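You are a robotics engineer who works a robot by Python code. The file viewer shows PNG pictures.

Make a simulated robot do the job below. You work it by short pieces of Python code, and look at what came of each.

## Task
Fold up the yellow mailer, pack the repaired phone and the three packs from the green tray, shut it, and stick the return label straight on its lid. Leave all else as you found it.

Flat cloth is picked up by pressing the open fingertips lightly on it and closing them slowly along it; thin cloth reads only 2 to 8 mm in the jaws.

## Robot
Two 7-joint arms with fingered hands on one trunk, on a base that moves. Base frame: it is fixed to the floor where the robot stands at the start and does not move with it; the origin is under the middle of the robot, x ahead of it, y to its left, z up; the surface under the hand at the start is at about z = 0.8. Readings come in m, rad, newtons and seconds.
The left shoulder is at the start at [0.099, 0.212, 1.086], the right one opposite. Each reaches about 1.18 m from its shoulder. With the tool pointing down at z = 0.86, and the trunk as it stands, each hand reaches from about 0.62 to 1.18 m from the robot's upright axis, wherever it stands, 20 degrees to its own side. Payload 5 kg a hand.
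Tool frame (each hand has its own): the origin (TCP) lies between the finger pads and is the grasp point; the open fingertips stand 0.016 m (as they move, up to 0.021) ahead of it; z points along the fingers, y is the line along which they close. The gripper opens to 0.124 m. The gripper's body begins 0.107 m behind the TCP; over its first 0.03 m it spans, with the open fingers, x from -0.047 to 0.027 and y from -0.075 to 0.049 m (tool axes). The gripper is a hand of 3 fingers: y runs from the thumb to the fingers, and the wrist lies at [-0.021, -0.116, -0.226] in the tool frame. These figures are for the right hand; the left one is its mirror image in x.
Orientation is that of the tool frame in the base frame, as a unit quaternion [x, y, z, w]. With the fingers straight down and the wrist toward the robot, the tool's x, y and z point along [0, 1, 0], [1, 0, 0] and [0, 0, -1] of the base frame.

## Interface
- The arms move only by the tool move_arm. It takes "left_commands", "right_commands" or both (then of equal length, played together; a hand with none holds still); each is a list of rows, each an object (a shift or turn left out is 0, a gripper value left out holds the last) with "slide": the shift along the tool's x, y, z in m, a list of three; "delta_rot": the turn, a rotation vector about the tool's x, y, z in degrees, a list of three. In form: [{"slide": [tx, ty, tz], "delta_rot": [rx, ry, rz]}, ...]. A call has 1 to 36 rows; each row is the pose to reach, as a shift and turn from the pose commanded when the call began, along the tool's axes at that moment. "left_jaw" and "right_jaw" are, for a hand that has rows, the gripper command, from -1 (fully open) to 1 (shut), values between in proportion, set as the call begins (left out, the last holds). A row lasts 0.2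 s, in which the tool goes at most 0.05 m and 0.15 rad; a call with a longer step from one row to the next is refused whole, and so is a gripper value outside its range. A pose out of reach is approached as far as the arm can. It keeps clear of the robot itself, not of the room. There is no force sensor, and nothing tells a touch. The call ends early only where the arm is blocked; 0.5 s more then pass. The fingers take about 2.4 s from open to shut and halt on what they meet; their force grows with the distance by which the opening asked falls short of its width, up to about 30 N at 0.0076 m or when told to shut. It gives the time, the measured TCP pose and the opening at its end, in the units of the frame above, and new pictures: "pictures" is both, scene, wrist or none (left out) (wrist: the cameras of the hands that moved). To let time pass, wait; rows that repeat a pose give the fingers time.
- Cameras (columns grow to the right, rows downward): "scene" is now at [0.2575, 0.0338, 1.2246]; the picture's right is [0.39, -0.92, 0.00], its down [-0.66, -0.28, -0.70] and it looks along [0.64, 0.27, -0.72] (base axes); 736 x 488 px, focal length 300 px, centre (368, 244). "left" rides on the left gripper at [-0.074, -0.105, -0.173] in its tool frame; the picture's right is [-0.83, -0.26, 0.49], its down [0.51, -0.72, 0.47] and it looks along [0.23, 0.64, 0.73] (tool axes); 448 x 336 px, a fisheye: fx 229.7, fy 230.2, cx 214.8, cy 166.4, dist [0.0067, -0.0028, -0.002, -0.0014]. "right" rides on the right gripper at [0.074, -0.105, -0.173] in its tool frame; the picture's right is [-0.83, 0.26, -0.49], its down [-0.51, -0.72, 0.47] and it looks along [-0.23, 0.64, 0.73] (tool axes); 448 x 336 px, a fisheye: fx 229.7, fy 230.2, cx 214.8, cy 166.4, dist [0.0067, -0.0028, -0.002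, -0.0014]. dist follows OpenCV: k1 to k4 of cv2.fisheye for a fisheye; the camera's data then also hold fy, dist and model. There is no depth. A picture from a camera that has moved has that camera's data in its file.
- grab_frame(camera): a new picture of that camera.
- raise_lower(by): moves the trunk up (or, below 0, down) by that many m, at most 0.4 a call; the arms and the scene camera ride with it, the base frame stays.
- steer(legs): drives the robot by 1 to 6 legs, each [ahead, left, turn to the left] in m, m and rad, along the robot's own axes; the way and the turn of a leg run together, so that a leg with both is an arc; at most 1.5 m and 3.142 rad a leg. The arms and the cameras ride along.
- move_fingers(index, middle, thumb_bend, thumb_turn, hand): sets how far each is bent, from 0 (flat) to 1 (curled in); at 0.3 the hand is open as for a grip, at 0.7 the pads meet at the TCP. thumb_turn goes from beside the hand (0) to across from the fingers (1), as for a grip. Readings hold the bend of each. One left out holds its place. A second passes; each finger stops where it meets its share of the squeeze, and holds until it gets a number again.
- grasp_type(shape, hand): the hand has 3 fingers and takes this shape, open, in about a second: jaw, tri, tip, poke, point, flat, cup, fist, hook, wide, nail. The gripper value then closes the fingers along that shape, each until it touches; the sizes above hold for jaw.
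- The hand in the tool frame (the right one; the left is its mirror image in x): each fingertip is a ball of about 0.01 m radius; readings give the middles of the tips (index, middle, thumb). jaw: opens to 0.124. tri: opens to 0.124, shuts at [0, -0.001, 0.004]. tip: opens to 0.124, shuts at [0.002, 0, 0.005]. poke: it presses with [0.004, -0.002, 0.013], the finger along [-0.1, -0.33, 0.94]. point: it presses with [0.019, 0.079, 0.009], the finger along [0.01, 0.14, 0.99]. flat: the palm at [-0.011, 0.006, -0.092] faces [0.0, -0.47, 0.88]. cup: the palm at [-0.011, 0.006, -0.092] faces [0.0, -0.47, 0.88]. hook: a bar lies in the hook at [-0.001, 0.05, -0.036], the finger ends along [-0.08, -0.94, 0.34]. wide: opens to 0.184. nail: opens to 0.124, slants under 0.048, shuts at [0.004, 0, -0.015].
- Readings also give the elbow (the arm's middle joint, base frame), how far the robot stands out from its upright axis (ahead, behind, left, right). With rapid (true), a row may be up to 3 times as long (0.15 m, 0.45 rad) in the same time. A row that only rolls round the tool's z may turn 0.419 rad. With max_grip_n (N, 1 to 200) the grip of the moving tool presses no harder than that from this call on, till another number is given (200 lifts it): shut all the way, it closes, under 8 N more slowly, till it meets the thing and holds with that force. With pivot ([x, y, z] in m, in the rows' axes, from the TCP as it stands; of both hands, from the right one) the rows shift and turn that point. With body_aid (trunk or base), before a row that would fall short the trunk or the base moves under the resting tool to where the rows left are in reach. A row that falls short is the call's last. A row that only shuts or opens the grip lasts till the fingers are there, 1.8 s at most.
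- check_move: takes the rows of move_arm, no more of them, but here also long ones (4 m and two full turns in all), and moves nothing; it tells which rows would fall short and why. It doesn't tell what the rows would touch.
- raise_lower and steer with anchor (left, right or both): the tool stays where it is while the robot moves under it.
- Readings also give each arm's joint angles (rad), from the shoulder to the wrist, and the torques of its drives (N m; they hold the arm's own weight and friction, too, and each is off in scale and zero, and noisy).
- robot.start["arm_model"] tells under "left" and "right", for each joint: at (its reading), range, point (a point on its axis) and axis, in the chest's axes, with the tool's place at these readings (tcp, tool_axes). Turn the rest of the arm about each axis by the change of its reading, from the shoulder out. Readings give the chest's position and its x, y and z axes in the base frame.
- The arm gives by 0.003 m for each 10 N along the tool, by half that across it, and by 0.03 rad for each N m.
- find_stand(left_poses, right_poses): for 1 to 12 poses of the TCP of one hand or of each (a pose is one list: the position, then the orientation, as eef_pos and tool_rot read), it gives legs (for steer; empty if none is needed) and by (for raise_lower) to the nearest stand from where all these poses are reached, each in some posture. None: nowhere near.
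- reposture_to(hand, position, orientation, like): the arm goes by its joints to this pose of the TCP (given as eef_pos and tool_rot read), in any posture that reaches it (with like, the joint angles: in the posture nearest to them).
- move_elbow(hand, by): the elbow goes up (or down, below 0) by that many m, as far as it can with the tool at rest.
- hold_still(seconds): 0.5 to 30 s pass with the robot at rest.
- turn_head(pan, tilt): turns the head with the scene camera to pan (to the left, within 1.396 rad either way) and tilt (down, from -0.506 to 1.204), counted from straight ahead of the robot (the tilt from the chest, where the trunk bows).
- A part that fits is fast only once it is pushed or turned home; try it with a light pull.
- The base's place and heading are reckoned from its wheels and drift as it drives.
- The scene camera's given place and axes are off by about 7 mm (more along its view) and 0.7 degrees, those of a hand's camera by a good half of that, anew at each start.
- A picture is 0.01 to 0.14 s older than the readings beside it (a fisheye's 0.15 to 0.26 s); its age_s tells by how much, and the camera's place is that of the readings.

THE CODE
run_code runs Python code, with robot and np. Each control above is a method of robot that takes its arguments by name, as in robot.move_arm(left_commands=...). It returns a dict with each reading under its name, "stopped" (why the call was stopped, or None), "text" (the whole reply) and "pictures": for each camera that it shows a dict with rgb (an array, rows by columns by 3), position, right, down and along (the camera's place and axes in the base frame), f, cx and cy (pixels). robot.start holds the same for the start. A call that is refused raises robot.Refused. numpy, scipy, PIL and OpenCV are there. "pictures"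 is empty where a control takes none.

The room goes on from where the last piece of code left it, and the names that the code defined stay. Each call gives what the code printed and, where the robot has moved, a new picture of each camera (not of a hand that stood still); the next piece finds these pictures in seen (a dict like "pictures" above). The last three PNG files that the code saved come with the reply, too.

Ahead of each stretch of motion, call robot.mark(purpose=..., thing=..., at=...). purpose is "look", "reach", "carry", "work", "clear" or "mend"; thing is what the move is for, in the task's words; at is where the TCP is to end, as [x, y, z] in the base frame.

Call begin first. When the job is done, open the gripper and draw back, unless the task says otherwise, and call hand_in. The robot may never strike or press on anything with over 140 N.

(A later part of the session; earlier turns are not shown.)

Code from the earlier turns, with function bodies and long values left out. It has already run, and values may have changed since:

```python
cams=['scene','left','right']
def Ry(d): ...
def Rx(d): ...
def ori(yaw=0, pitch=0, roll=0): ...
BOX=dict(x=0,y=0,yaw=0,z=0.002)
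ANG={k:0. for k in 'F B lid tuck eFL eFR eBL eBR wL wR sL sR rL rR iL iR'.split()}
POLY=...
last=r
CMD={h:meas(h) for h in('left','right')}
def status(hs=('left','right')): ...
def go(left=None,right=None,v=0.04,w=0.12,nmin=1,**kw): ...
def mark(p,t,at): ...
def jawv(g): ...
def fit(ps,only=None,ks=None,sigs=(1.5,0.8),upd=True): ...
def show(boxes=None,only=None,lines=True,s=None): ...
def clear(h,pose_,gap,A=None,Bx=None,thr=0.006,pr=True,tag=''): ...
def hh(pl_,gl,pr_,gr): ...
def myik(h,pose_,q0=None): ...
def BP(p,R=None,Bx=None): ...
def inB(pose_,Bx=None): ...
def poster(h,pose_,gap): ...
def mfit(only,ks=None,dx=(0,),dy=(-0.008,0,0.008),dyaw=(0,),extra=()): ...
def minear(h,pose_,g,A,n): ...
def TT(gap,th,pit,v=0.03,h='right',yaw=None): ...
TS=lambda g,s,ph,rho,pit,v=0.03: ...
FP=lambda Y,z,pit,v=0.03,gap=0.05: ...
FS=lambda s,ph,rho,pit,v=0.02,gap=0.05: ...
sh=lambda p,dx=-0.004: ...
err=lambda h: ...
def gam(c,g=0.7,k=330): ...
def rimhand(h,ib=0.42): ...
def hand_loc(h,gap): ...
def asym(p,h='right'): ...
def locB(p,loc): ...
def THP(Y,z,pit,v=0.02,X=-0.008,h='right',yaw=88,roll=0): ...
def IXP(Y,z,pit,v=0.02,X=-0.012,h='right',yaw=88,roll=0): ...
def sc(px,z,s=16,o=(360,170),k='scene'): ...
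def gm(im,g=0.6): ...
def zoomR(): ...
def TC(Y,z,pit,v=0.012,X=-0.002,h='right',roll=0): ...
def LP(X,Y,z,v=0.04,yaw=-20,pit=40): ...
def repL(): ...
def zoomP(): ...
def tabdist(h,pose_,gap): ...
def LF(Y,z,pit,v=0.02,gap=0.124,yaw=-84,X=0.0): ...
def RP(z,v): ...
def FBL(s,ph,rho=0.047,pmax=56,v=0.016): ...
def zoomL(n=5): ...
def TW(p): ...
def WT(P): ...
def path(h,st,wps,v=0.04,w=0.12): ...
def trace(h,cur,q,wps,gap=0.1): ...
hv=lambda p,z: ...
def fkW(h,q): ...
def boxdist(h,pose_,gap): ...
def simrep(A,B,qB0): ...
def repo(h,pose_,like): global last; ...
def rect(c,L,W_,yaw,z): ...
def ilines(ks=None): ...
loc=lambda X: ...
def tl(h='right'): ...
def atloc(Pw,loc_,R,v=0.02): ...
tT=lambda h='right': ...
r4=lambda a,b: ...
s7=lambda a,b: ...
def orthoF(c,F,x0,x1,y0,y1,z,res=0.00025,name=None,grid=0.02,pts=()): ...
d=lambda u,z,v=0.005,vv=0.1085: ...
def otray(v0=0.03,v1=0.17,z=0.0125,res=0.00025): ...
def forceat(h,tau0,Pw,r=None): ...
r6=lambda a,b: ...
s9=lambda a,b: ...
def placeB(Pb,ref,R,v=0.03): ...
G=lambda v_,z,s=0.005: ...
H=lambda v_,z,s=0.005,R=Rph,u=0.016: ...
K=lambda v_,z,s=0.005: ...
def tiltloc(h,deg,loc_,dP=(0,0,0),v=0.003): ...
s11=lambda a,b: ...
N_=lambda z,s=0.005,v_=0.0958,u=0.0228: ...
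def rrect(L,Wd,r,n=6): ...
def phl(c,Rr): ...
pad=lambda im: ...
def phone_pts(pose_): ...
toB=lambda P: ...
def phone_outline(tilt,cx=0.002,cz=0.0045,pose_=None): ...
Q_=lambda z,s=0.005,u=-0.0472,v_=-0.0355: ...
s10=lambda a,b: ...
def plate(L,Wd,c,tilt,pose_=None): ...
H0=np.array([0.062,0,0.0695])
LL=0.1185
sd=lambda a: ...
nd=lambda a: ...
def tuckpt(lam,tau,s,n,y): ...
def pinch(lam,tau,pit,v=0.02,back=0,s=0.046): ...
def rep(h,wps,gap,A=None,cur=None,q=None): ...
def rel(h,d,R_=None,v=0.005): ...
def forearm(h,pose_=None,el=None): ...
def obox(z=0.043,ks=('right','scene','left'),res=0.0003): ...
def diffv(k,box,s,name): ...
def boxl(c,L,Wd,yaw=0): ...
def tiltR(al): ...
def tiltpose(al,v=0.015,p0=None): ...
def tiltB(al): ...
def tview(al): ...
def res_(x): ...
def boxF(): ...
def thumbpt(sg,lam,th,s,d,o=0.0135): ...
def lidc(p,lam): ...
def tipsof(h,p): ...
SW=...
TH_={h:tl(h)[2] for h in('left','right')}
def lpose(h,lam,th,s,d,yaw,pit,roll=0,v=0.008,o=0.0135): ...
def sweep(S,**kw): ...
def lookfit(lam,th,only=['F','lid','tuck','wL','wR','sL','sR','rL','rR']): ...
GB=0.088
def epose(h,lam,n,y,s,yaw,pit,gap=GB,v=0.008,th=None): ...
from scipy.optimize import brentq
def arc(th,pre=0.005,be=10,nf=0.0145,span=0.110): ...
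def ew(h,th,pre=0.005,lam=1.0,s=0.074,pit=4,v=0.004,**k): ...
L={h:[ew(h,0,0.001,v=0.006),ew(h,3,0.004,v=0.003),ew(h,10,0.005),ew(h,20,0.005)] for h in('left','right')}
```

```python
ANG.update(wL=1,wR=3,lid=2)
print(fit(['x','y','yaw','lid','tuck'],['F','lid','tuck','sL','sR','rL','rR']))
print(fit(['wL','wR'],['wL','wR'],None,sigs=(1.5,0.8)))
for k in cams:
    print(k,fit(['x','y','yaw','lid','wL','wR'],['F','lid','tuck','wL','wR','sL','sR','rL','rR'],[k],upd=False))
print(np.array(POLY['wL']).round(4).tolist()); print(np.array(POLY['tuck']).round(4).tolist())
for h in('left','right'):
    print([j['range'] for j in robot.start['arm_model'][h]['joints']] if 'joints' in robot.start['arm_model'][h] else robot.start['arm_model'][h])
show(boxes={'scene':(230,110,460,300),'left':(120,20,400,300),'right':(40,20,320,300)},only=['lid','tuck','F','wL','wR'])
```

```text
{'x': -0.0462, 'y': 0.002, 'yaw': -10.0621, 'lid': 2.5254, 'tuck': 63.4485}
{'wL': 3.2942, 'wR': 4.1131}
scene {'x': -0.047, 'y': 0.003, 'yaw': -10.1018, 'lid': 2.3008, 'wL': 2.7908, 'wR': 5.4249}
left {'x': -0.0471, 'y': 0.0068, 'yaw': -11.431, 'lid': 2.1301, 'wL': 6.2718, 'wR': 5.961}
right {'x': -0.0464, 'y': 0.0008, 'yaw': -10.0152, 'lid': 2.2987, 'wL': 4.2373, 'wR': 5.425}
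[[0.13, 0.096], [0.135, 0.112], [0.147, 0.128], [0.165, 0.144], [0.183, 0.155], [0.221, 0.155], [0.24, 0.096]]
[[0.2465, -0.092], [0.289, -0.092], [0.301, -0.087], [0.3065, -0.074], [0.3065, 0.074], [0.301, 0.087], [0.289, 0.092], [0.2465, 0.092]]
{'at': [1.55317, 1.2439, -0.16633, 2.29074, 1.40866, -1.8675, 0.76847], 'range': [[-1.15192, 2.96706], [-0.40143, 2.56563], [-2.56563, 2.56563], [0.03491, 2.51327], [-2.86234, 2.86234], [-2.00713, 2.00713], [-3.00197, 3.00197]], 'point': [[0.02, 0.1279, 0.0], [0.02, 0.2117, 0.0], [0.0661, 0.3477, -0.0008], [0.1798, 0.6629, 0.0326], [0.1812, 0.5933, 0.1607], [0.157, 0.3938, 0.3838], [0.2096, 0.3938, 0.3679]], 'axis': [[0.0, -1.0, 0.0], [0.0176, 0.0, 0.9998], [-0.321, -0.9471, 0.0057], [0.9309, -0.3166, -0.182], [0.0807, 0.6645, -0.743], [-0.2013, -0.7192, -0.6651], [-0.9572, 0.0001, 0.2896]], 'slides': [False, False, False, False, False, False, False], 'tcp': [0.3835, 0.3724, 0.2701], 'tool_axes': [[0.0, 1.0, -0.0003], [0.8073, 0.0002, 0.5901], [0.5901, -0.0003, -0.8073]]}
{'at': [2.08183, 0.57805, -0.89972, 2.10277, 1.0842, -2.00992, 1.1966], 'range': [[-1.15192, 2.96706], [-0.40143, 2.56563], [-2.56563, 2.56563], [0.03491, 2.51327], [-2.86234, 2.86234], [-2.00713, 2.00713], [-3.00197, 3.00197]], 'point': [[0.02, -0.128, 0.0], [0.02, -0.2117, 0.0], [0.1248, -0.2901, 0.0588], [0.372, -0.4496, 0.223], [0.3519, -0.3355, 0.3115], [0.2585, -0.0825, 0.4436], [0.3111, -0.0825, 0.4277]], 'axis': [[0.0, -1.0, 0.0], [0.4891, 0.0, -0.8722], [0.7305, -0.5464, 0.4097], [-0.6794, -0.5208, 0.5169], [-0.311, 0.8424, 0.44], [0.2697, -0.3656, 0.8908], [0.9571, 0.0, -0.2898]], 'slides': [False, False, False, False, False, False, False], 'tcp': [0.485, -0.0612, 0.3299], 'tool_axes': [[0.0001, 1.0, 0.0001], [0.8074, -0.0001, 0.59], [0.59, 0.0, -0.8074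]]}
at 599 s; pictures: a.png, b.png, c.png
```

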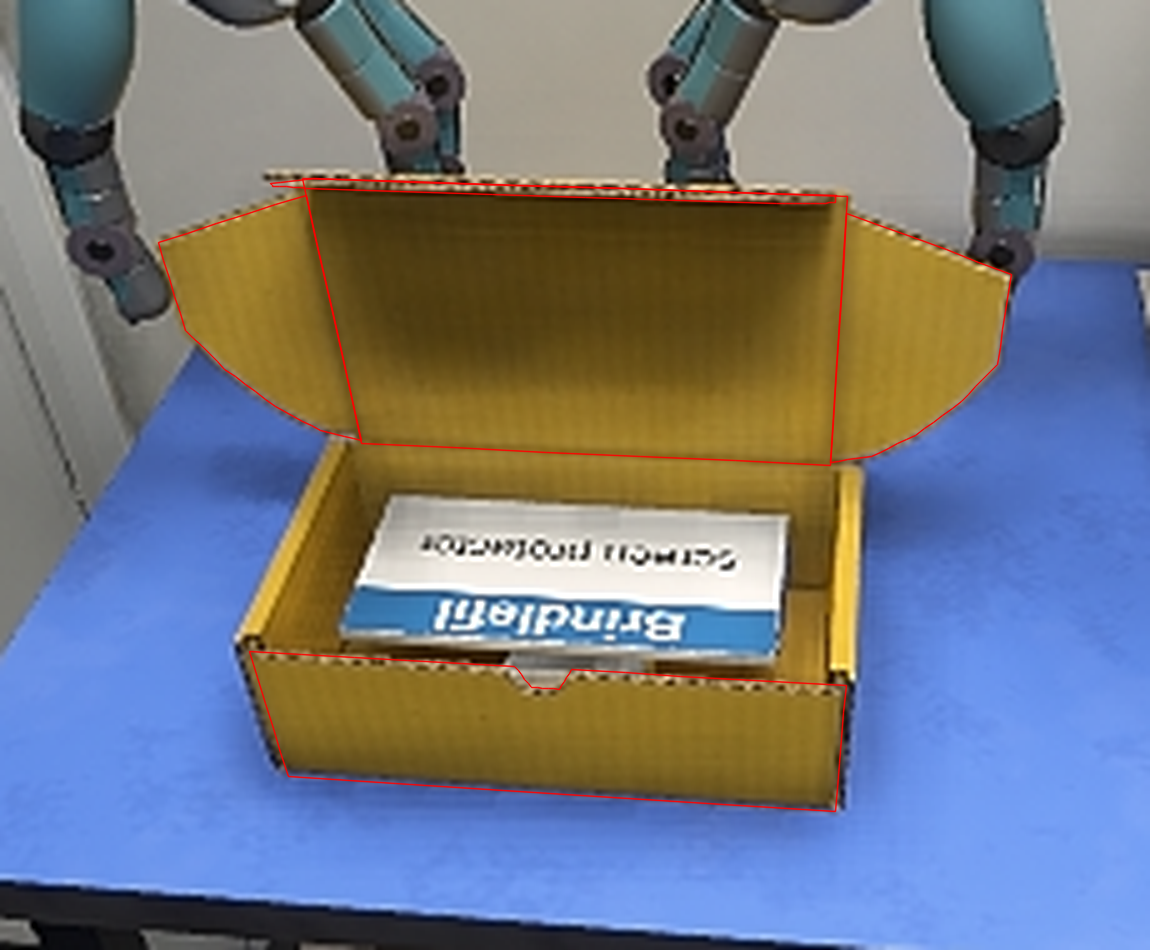

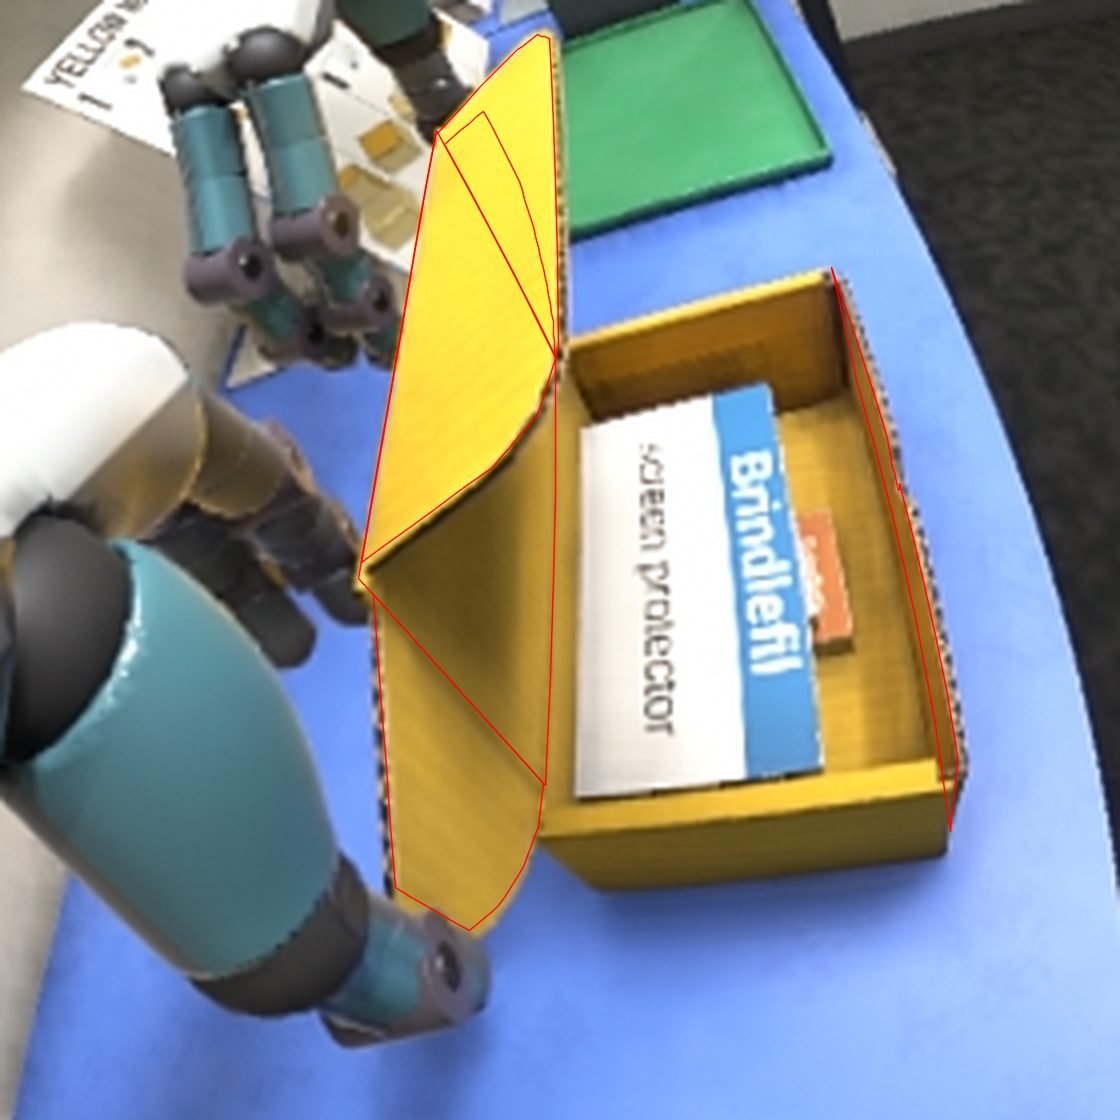

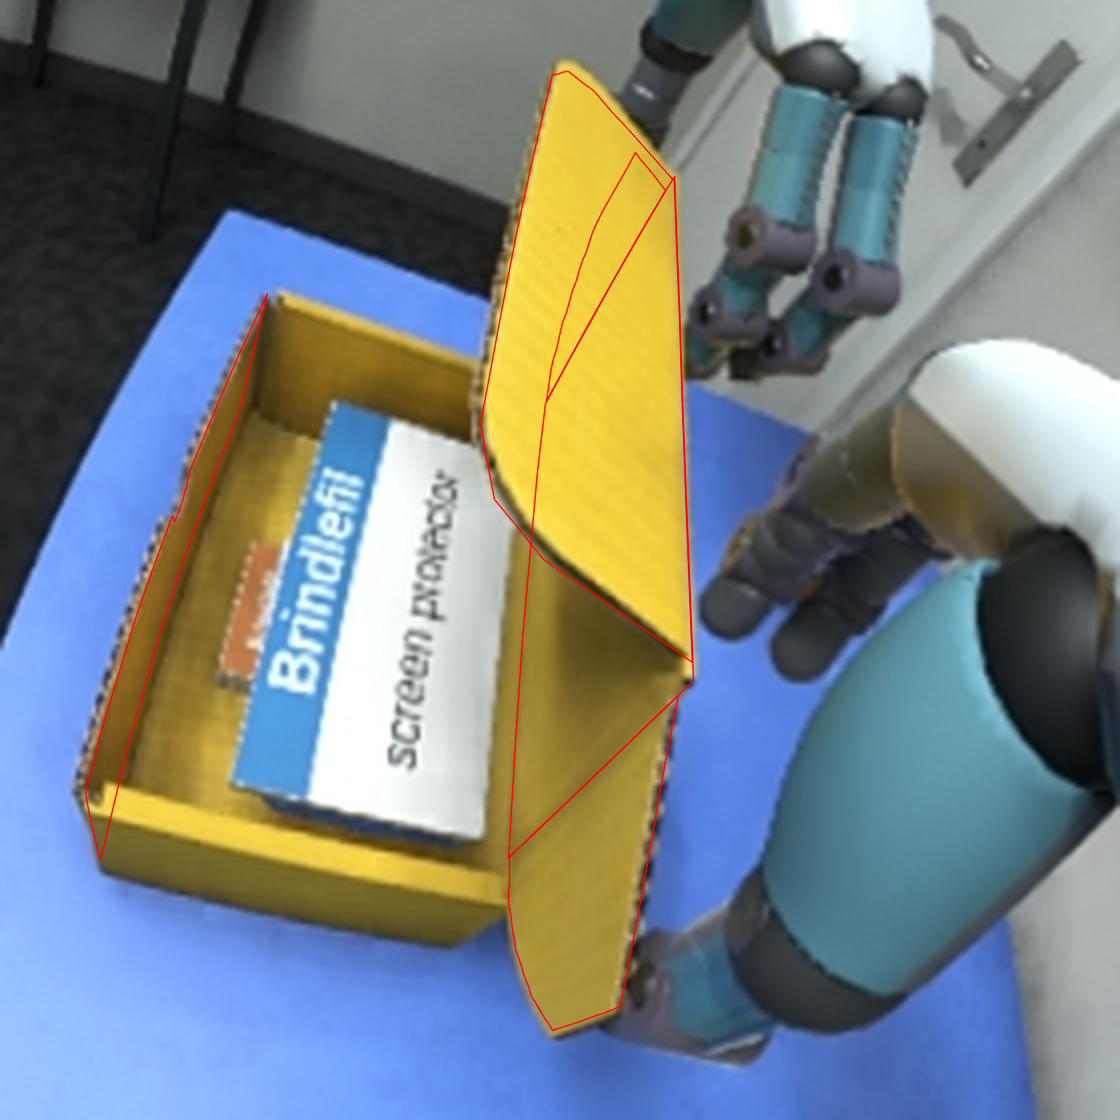

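```python
BOX.update(x=-0.0466,y=0.003,yaw=-10.2); ANG.update(lid=2.3,wL=3,wR=4.5,tuck=63.5)
SG={'left':1,'right':-1}
def Rl(lam): return Ry(-lam)      # lid lean about the hinge (box frame)
print(Rl(20)@[0,0,1],sd(20))
def wpt(h,lam,th,s,d,o):
    return thumbpt(SG[h],lam,th,s,d,o)
def wori(h,lam,yw,rho): return Rl(lam)@ori(SG[h]*yw,0,-SG[h]*rho)
def BPx(Pb,R,v,Bx=None): return (*BP(Pb,R,Bx),v)
def pinchpose(h,lam,th,s=0.076,d=0.036,rho=55,lead=0,Bx=None,v=0.01,back=0):
    R=wori(h,lam,th+lead,rho); return BPx(wpt(h,lam,th,s,d,0.0015)-back*R[:,2],R,v,Bx)
def ixloc(h,gap): return np.array([0.0085*(-SG[h]),0.010+gap/2,0.005])
def fpose(h,lam,th,s,d,yw,rho,gap,lamh=0,Bx=None,v=0.008,o=0.0135):
    R=wori(h,lamh,yw,rho); return BPx(wpt(h,lam,th,s,d,o)-R@ixloc(h,gap),R,v,Bx)
def camw(h,p): return p[0]+p[1]@np.array([-0.074*SG[h],-0.105,-0.173])
def wrw(h,p): return p[0]+p[1]@np.array([0.021*SG[h],-0.116,-0.226])
def rep2(W,gaps,As,Bxs,q=None):
    q=q or {h:None for h in SG}
    for i in range(len(gaps)):
        print('--',i,{k:round(v,1) for k,v in As[i].items()},'hh',hh(W['left'][i][:2],gaps[i],W['right'][i][:2],gaps[i]),'wrists %.3f cams %.3f'%(np.linalg.norm(wrw('left',W['left'][i])-wrw('right',W['right'][i])),np.linalg.norm(camw('left',W['left'][i])-camw('right',W['right'][i]))))
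        for h in SG:
            p=W[h][i]; q[h],e,el=myik(h,p[:2],q[h]); fa=min(x[2] for x in forearm(h,p[:2],el))
            print('  ',h[0],q[h].round(2),e,el,'fa',fa,'po',poster(h,p[:2],gaps[i])[1],clear(h,p[:2],gaps[i],As[i],Bxs[i],pr=False,thr=0.005))
    return q
B1=dict(x=0.005,y=0.0,yaw=-7)
def mixB(f): return {k:BOX[k]+f*(B1[k]-BOX[k]) for k in B1}
for rho in(55,):
    W={h:[] for h in SG}; gaps=[];As=[];Bxs=[]
    for th,f in((3,0),(25,.4),(50,1)):
        for h in SG: W[h].append(pinchpose(h,2,th,rho=rho,Bx=mixB(f)))
        gaps.append(0.003); As.append(dict(lid=2,wL=th,wR=th)); Bxs.append(mixB(f))
    for lam,th,yw,lh in((2,70,48,2),(2,100,45,2),(20,100,45,6),(40,100,42,10),(55,100,40,14)):
        for h in SG: W[h].append(fpose(h,lam,th,0.08,0.027,yw,rho,0.05,lh,B1))
        gaps.append(0.05); As.append(dict(lid=lam,wL=th,wR=th)); Bxs.append(B1)
    rep2(W,gaps,As,Bxs)
```

```text
[-0.342   0.      0.9397] [-0.342   0.      0.9397]
-- 0 {'lid': 2, 'wL': 3, 'wR': 3} hh ('ix3', 'ix3', 0.23) wrists 0.646 cams 0.451
   l [ 1.59  0.97 -0.84  1.85  1.6  -0.77  0.82] 0.0 [-0.41  0.58  0.14] fa 0.232 po 0.404 ['ix3-wL(out) 0']
   r [ 2.25  1.21 -1.71  2.2   0.74 -0.54  2.05] 0.0002 [-0.44 -0.65  0.29] fa 0.253 po 0.132 ['ix3-wR(out) 0']
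-- 1 {'lid': 2, 'wL': 25, 'wR': 25} hh ('th3', 'th3', 0.219) wrists 0.518 cams 0.350
   l [ 1.54  1.   -0.85  2.07  0.88 -0.81  1.64] 0.0 [-0.42  0.59  0.13] fa 0.244 po 0.406 ['th3-wL(in) 0']
   r [ 2.14  1.11 -1.6   2.31  0.42 -1.02  2.5 ] 0.0 [-0.4  -0.63  0.27] fa 0.251 po 0.14 ['th3-wR(in) 0']
-- 2 {'lid': 2, 'wL': 50, 'wR': 50} hh ('cam', 'cam', 0.17) wrists 0.316 cams 0.207
   l [ 1.5   0.82 -0.83  2.19  0.34 -1.32  2.14] 0.0 [-0.38  0.54  0.08] fa 0.233 po 0.392 ['th3-wL(in) -0']
   r [ 2.12  0.88 -1.58  2.28  0.35 -1.57  2.77] 0.0 [-0.31 -0.56  0.26] fa 0.25 po 0.145 ['th3-wR(in) -0']
-- 3 {'lid': 2, 'wL': 70, 'wR': 70} hh ('th3', 'th3', 0.115) wrists 0.287 cams 0.173
   l [ 1.49  0.81 -0.84  2.25  0.34 -1.35  2.14] 0.0 [-0.38  0.53  0.08] fa 0.24 po 0.368 ['ix3-wL(out) 1']
   r [ 2.12  0.85 -1.59  2.32  0.35 -1.61  2.78] 0.0 [-0.3  -0.55  0.26] fa 0.251 po 0.161 ['ix3-wR(out) 1']
-- 4 {'lid': 2, 'wL': 100, 'wR': 100} hh ('th3', 'th3', 0.094) wrists 0.287 cams 0.164
   l [ 1.48  0.82 -0.84  2.27  0.36 -1.31  2.12] 0.0 [-0.38  0.54  0.08] fa 0.243 po 0.362 ['ix3-wL(out) 2']
   r [ 2.12  0.85 -1.59  2.34  0.35 -1.57  2.77] 0.0 [-0.3  -0.55  0.26] fa 0.252 po 0.172 ['ix3-wR(out) 2']
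-- 5 {'lid': 20, 'wL': 100, 'wR': 100} hh ('th3', 'th3', 0.094) wrists 0.287 cams 0.164
   l [ 1.4   0.86 -0.85  2.33  0.23 -1.26  2.18] 0.0001 [-0.41  0.55  0.07] fa 0.235 po 0.366 ['ix3-wL(out) 2']
   r [ 2.08  0.85 -1.64  2.39  0.2  -1.62  2.81] 0.0001 [-0.3  -0.55  0.24] fa 0.229 po 0.182 ['ix3-wR(out) 2']
-- 6 {'lid': 40, 'wL': 100, 'wR': 100} hh ('th3', 'th3', 0.1) wrists 0.314 cams 0.183
   l [ 1.3   0.92 -0.85  2.36  0.11 -1.12  2.21] 0.0002 [-0.45  0.57  0.06] fa 0.212 po 0.37 ['ix3-wL(out) 2']
   r [ 2.03  0.87 -1.71  2.43  0.03 -1.59  2.83] 0.0001 [-0.31 -0.56  0.23] fa 0.2 po 0.183 ['ix3-wR(out) 2']
-- 7 {'lid': 55, 'wL': 100, 'wR': 100} hh ('th3', 'th3', 0.104) wrists 0.331 cams 0.195
   l [ 1.21  0.95 -0.85  2.35 -0.03 -1.    2.25] 0.0001 [-0.47  0.58  0.05] fa 0.189 po 0.368 ['th3-F(out) -1', 'md3-eFL(out) -0', 'ix3-wL(out) 2', 'md3-sL(out) -5', 'md3-rL(in) -4', 'md3-iL(in) 5']
   r [ 1.98  0.89 -1.78  2.42 -0.14 -1.57  2.85] 0.0001 [-0.32 -0.57  0.21] fa 0.173 po 0.178 ['th3-F(out) -1', 'md3-eFR(out) -0', 'ix3-wR(out) 2', 'md3-sR(out) -5', 'md3-rR(in) -4', 'md3-iR(in) 5']
at 599 s; pictures: none, as the robot has not moved
```

```python
B1=dict(x=0.015,y=0.0,yaw=-7); RHO=47
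def tp(h,s,n,y,yw,rho,pit=0,v=0.015,lam=2.3):
    return BPx(H0+s*sd(lam)+n*nd(lam)+[0,SG[h]*y,0],ori(SG[h]*yw,pit,-SG[h]*rho),v)
for h in SG: print(h,lidc(inB(CMD[h])[0],2.3))
T1={'left':[tp('left',0.081,0.020,0.133,-66,2,3,v=0.01),tp('left',0.083,0.008,0.152,-45,14)],
    'right':[tp('right',0.081,0.034,0.131,-67,2,3,v=0.01),tp('right',0.083,0.010,0.152,-45,14)]}
T2={h:[tp(h,0.090,0.001,0.146,-14,38),pinchpose(h,2.3,3,s=0.081,d=0.034,rho=RHO)] for h in SG}
def repp(h,wps,gap,cur=None,A=None,Bx=None,thr=0.004):
    cur=cur or CMD[h]; q=None
    for p in wps:
        for x in path(h,cur,[p],v=0.008,w=0.1):
            q,e,el=myik(h,x,q); c=clear(h,x,gap,A,Bx,pr=False,thr=thr)
            if c or e>0.001: print('   ',lidc(inB(x,Bx)[0],2.3),e,c)
        print(h,q.round(2),el,'fa',min(x[2] for x in forearm(h,p[:2],el)),'po',poster(h,p[:2],gap)[1]); cur=p[:2]
    return cur
for h in SG:
    c=repp(h,T1[h],GB); repp(h,T2[h],0.04,c)
W={h:[] for h in SG}; gaps=[];As=[];Bxs=[]
for th,f in((50,1),):
    for h in SG: W[h].append(pinchpose(h,2,th,s=0.081,d=0.034,rho=RHO,Bx=mixB(f)))
    gaps.append(0.003); As.append(dict(lid=2,wL=th,wR=th)); Bxs.append(mixB(f))
for lam,th,yw,lh in((2,100,42,2),(20,100,42,2),(40,100,42,2),(50,100,42,2),(58,100,42,2)):
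    for h in SG: W[h].append(fpose(h,lam,th,0.086,0.025,yw,RHO,0.05,lh,B1))
    gaps.append(0.05); As.append(dict(lid=lam,wL=th,wR=th)); Bxs.append(B1)
rep2(W,gaps,As,Bxs)
```

```text
left [0.0799 0.0177 0.1196]
right [ 0.0794  0.0285 -0.0967]
left [ 1.9   0.68 -0.93  1.53  1.72 -1.43 -0.55] [-0.28  0.49  0.2 ] fa 0.268 po 0.354
left [ 1.9   0.74 -0.94  1.56  1.69 -1.4  -0.15] [-0.3   0.51  0.2 ] fa 0.277 po 0.379
left [ 1.77  0.87 -0.87  1.7   1.7  -1.13  0.46] [-0.35  0.55  0.17] fa 0.265 po 0.405
left [ 1.66  0.96 -0.87  1.88  1.48 -0.87  0.88] [-0.39  0.58  0.15] fa 0.254 po 0.398
    [ 0.0798  0.0299 -0.1053] 0.0002 ['th3-wR(out) 1']
right [ 2.47  0.93 -1.76  1.79  1.88 -0.88 -0.17] [-0.34 -0.58  0.37] fa 0.37 po 0.157
right [ 2.54  1.   -1.83  1.89  1.79 -0.86  0.33] [-0.37 -0.6   0.37] fa 0.367 po 0.165
right [ 2.54  1.14 -1.9   2.05  1.48 -0.62  1.18] [-0.42 -0.64  0.35] fa 0.325 po 0.137
right [ 2.42  1.16 -1.83  2.2   0.84 -0.66  1.97] [-0.42 -0.64  0.33] fa 0.284 po 0.137
-- 0 {'lid': 2, 'wL': 50, 'wR': 50} hh ('cam', 'cam', 0.137) wrists 0.291 cams 0.175
   l [ 1.51  0.71 -0.75  2.14  0.41 -1.49  1.95] 0.0 [-0.35  0.5   0.07] fa 0.228 po 0.391 ['th3-wL(in) 0']
   r [ 2.18  0.84 -1.57  2.22  0.52 -1.6   2.66] 0.0 [-0.3  -0.55  0.28] fa 0.281 po 0.143 ['th3-wR(in) 0']
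-- 1 {'lid': 2, 'wL': 100, 'wR': 100} hh ('th3', 'th3', 0.102) wrists 0.289 cams 0.150
   l [ 1.5   0.74 -0.74  2.21  0.49 -1.43  1.89] 0.0 [-0.36  0.51  0.07] fa 0.242 po 0.365 ['ix3-wL(out) 2']
   r [ 2.18  0.85 -1.57  2.28  0.53 -1.54  2.61] 0.0 [-0.3  -0.55  0.28] fa 0.281 po 0.169 ['ix3-wR(out) 2']
-- 2 {'lid': 20, 'wL': 100, 'wR': 100} hh ('th3', 'th3', 0.102) wrists 0.289 cams 0.150
   l [ 1.45  0.78 -0.74  2.27  0.47 -1.43  1.92] 0.0 [-0.38  0.52  0.06] fa 0.248 po 0.371 ['ix3-wL(out) 2']
   r [ 2.17  0.85 -1.59  2.34  0.5  -1.58  2.65] 0.0 [-0.3  -0.55  0.28] fa 0.273 po 0.179 ['ix3-wR(out) 2']
-- 3 {'lid': 40, 'wL': 100, 'wR': 100} hh ('th3', 'th3', 0.102) wrists 0.289 cams 0.150
   l [ 1.39  0.81 -0.75  2.32  0.43 -1.42  1.95] 0.0 [-0.4   0.53  0.05] fa 0.247 po 0.373 ['ix3-wL(out) 2']
   r [ 2.13  0.85 -1.62  2.38  0.44 -1.61  2.69] 0.0 [-0.3  -0.55  0.26] fa 0.255 po 0.184 ['ix3-wR(out) 2']
-- 4 {'lid': 50, 'wL': 100, 'wR': 100} hh ('th3', 'th3', 0.102) wrists 0.289 cams 0.150
   l [ 1.36  0.82 -0.75  2.33  0.4  -1.4   1.96] 0.0 [-0.41  0.54  0.05] fa 0.244 po 0.373 ['ix3-wL(out) 2']
   r [ 2.11  0.85 -1.63  2.4   0.41 -1.62  2.71] 0.0 [-0.3  -0.55  0.26] fa 0.244 po 0.183 ['ix3-wR(out) 2']
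-- 5 {'lid': 58, 'wL': 100, 'wR': 100} hh ('th3', 'th3', 0.102) wrists 0.289 cams 0.150
   l [ 1.34  0.83 -0.76  2.34  0.38 -1.38  1.97] 0.0 [-0.42  0.54  0.05] fa 0.238 po 0.371 ['th3-tuck(in) -2', 'md3-eFL(out) 3', 'ix3-wL(out) 2', 'md3-sL(out) -2', 'md3-rL(out) -2']
   r [ 2.09  0.85 -1.65  2.4   0.38 -1.62  2.72] 0.0 [-0.3  -0.55  0.25] fa 0.234 po 0.181 ['th3-tuck(in) -2', 'md3-eFR(out) 3', 'ix3-wR(out) 2', 'md3-sR(out) -2', 'md3-rR(out) -2']
at 599 s; pictures: none, as the robot has not moved
```

```python
mark('mend','mailer wings',T2['right'][-1][0])
ok=go(left=T1['left'],right=T1['right'],w=0.14,quiet=True)
if ok: go(left=T2['left'],right=T2['right'],w=0.14,lj=jawv(0.04),rj=jawv(0.04))
lookfit(2,3)
```

```text
left tcp [0.0358 0.1196 0.1499] err mm [ 1.8 -1.  -0.5] rot err deg [ 0.2 -0.1 -0. ] gap 0.0389 bend [0.57, 0.57, 0.58, 1.0]
   tips [[0.0631, 0.1074, 0.1533], [0.0659, 0.1235, 0.1362], [0.005, 0.1202, 0.1463]] q [ 1.66  0.96 -0.88  1.88  1.47 -0.86  0.88] tau [26.26, 12.26, 21.37, 5.87, 0.3, 1.69, 0.18] elbow [-0.39  0.58  0.16]
right tcp [-0.0121 -0.1356  0.1511] err mm [-0.1 -0.3  0.7] rot err deg [ 0.2 -0.1 -0.2] gap 0.039 bend [0.57, 0.57, 0.58, 1.0]
   tips [[0.0177, -0.1346, 0.1542], [0.0162, -0.1492, 0.1373], [-0.0407, -0.1252, 0.1466]] q [ 2.41  1.17 -1.82  2.2   0.84 -0.66  1.96] tau [29.74, -2.97, 18.17, -1.02, -0.59, 1.12, -0.12] elbow [-0.43 -0.65  0.33]
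{'x': -0.0468, 'y': 0.004, 'yaw': -10.1188, 'lid': 1.0793, 'wL': 4.938, 'wR': 5.0915, 'tuck': 63.0415}
left [[0.0833, 0.0296, 0.1211], [0.0662, 0.0293, 0.1374], [0.0774, -0.03, 0.1235]]
right [[0.0842, 0.0275, -0.1251], [0.0673, 0.0282, -0.1397], [0.0777, -0.0318, -0.1262]]
at 604 s; pictures: scene, right, left, a.png, b.png, c.png
```

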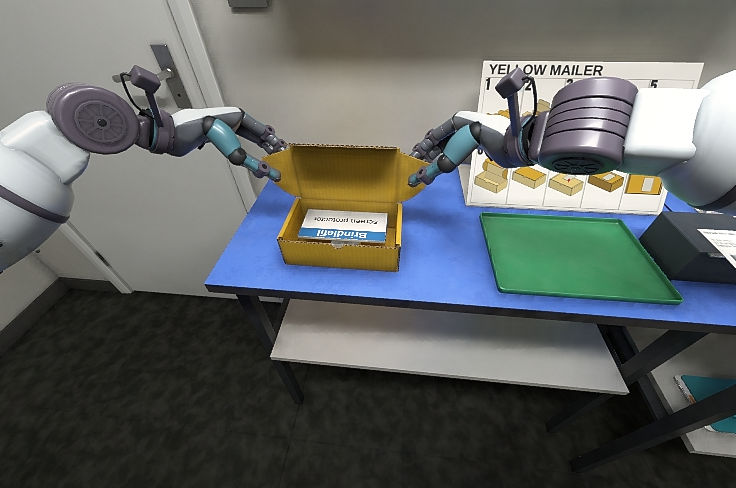

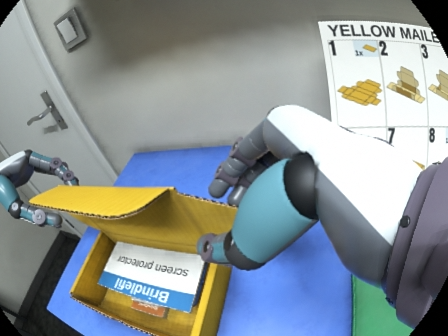

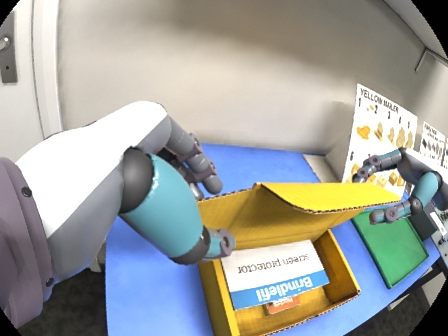

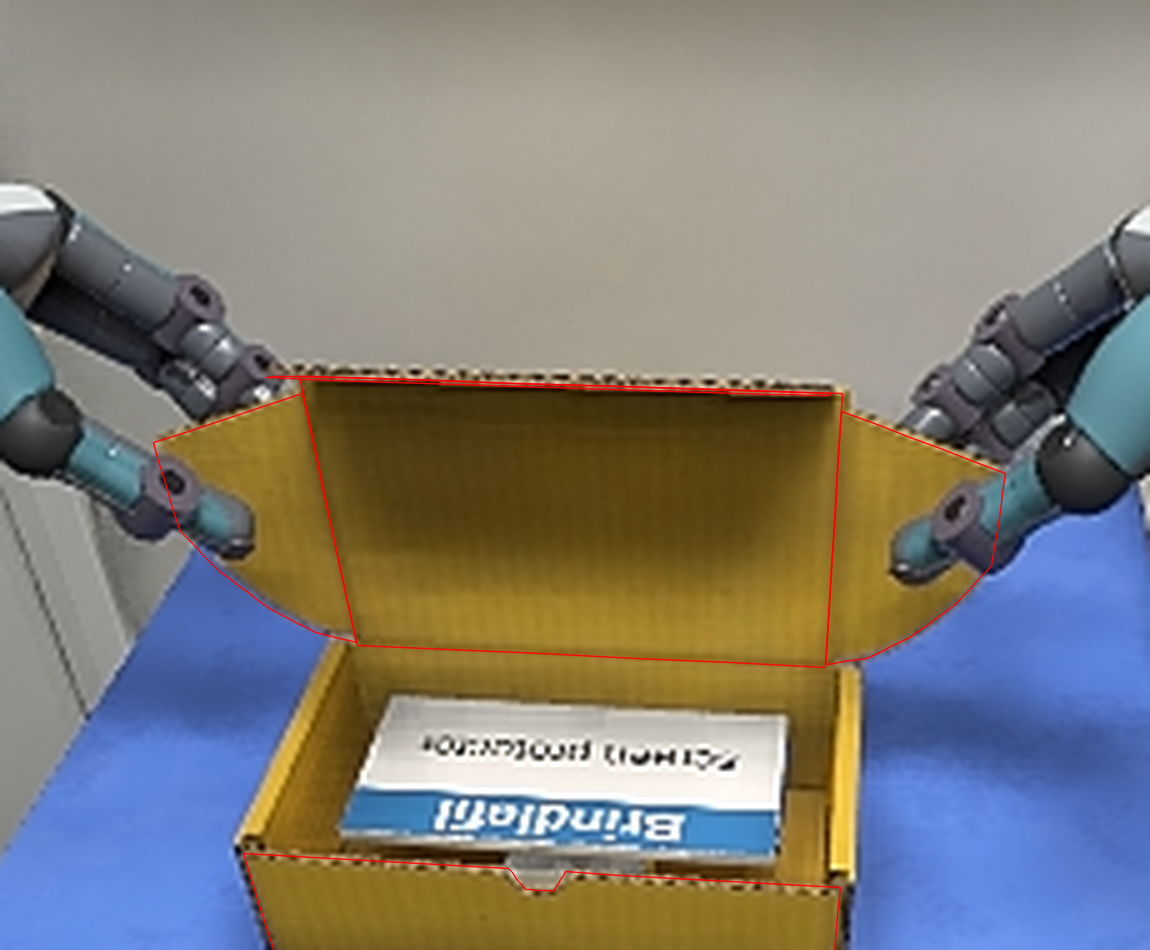

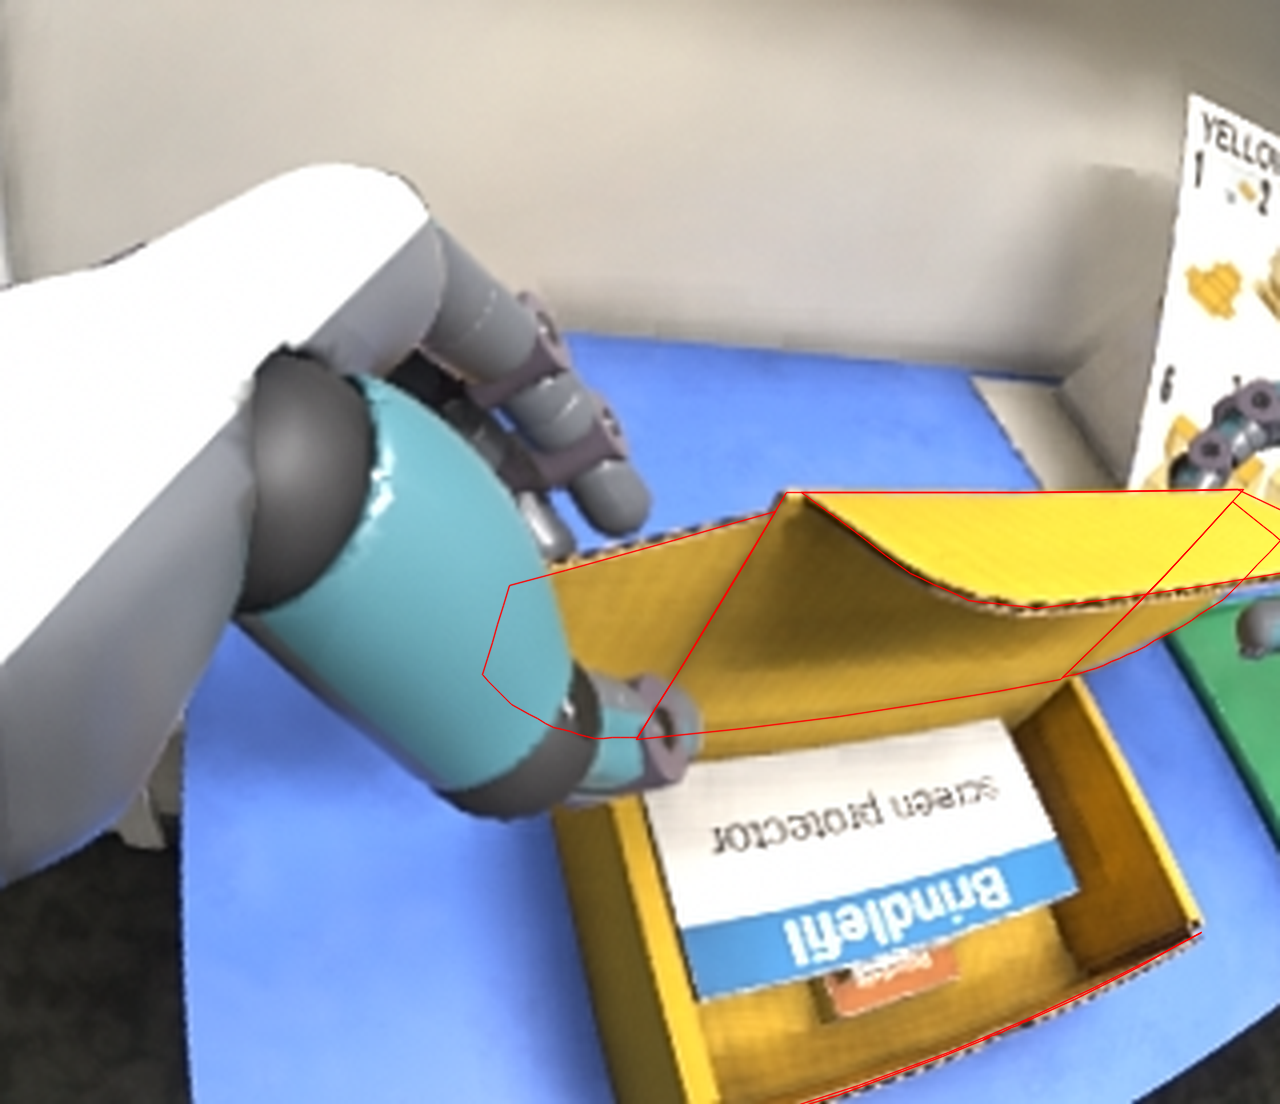

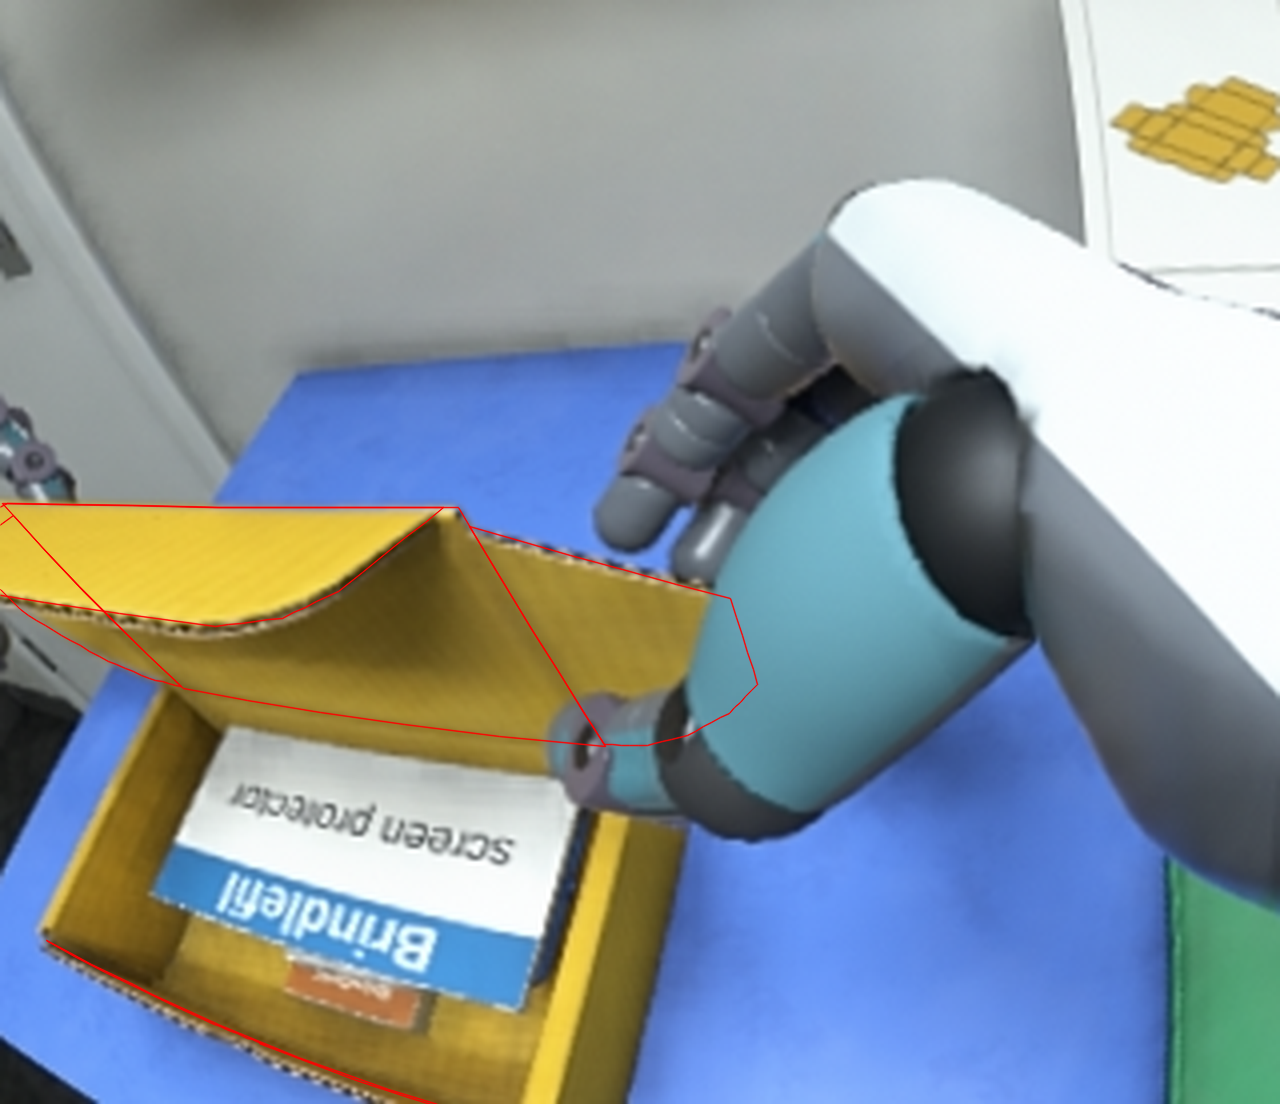

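```python
BOX.update(x=-0.0466,y=0.003,yaw=-10.2)
mark('reach','mailer wings',CMD['right'][0])
go(left=[CMD['left']],right=[CMD['right']],lj=1,rj=1,max_grip_n=22,quiet=True)
print(last['left_finger_gap'],last['right_finger_gap'])
if max(last['left_finger_gap'],last['right_finger_gap'])<0.007:
    F1={h:[pinchpose(h,2.3,th,s=0.081,d=0.034,rho=RHO,Bx=mixB(f),v=0.007) for th,f in((14,.3),(26,.6),(38,.85),(50,1))] for h in SG}
    mark('work','mailer wings',F1['right'][-1][0])
    go(left=F1['left'],right=F1['right'],w=0.06)
    BOX.update(B1); lookfit(2,45)
else: status()
```

```text
0.0 0.0
left tcp [0.0642 0.1141 0.1501] err mm [1.3 0.1 0.7] rot err deg [-0.1 -0.1 -0.1] gap 0.0 bend [0.7, 0.7, 0.71, 1.0]
   tips [[0.0764, 0.1145, 0.1523], [0.0653, 0.1251, 0.1354], [0.0592, 0.1067, 0.1477]] q [ 1.65  0.8  -0.92  2.13  0.46 -1.43  2.07] tau [26.92, 4.93, 17.36, 8.36, -1.23, 1.64, 0.45] elbow [-0.35  0.53  0.12]
right tcp [ 0.0318 -0.1246  0.1535] err mm [-2.1 -2.4  4.1] rot err deg [ 0.   0.1 -0. ] gap 0.0 bend [0.7, 0.7, 0.69, 1.0]
   tips [[0.0414, -0.1272, 0.1544], [0.0317, -0.1364, 0.1387], [0.027, -0.1154, 0.1501]] q [ 2.34  0.84 -1.74  2.23  0.58 -1.55  2.75] tau [33.31, -4.62, 15.56, 0.76, -1.12, 1.34, -0.09] elbow [-0.3  -0.55  0.33]
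{'x': 0.0136, 'y': 0.0029, 'yaw': -8.9537, 'lid': 4.3181, 'wL': 15.2831, 'wR': 73.0337, 'tuck': 62.0015}
left [[0.0839, -0.011, 0.12], [0.068, -0.0249, 0.1288], [0.0805, -0.0271, 0.1096]]
right [[0.0857, -0.0079, -0.1242], [0.0707, -0.0172, -0.1347], [0.0827, -0.0241, -0.1148]]
at 610 s; pictures: scene, right, left, a.png, b.png, c.png
```

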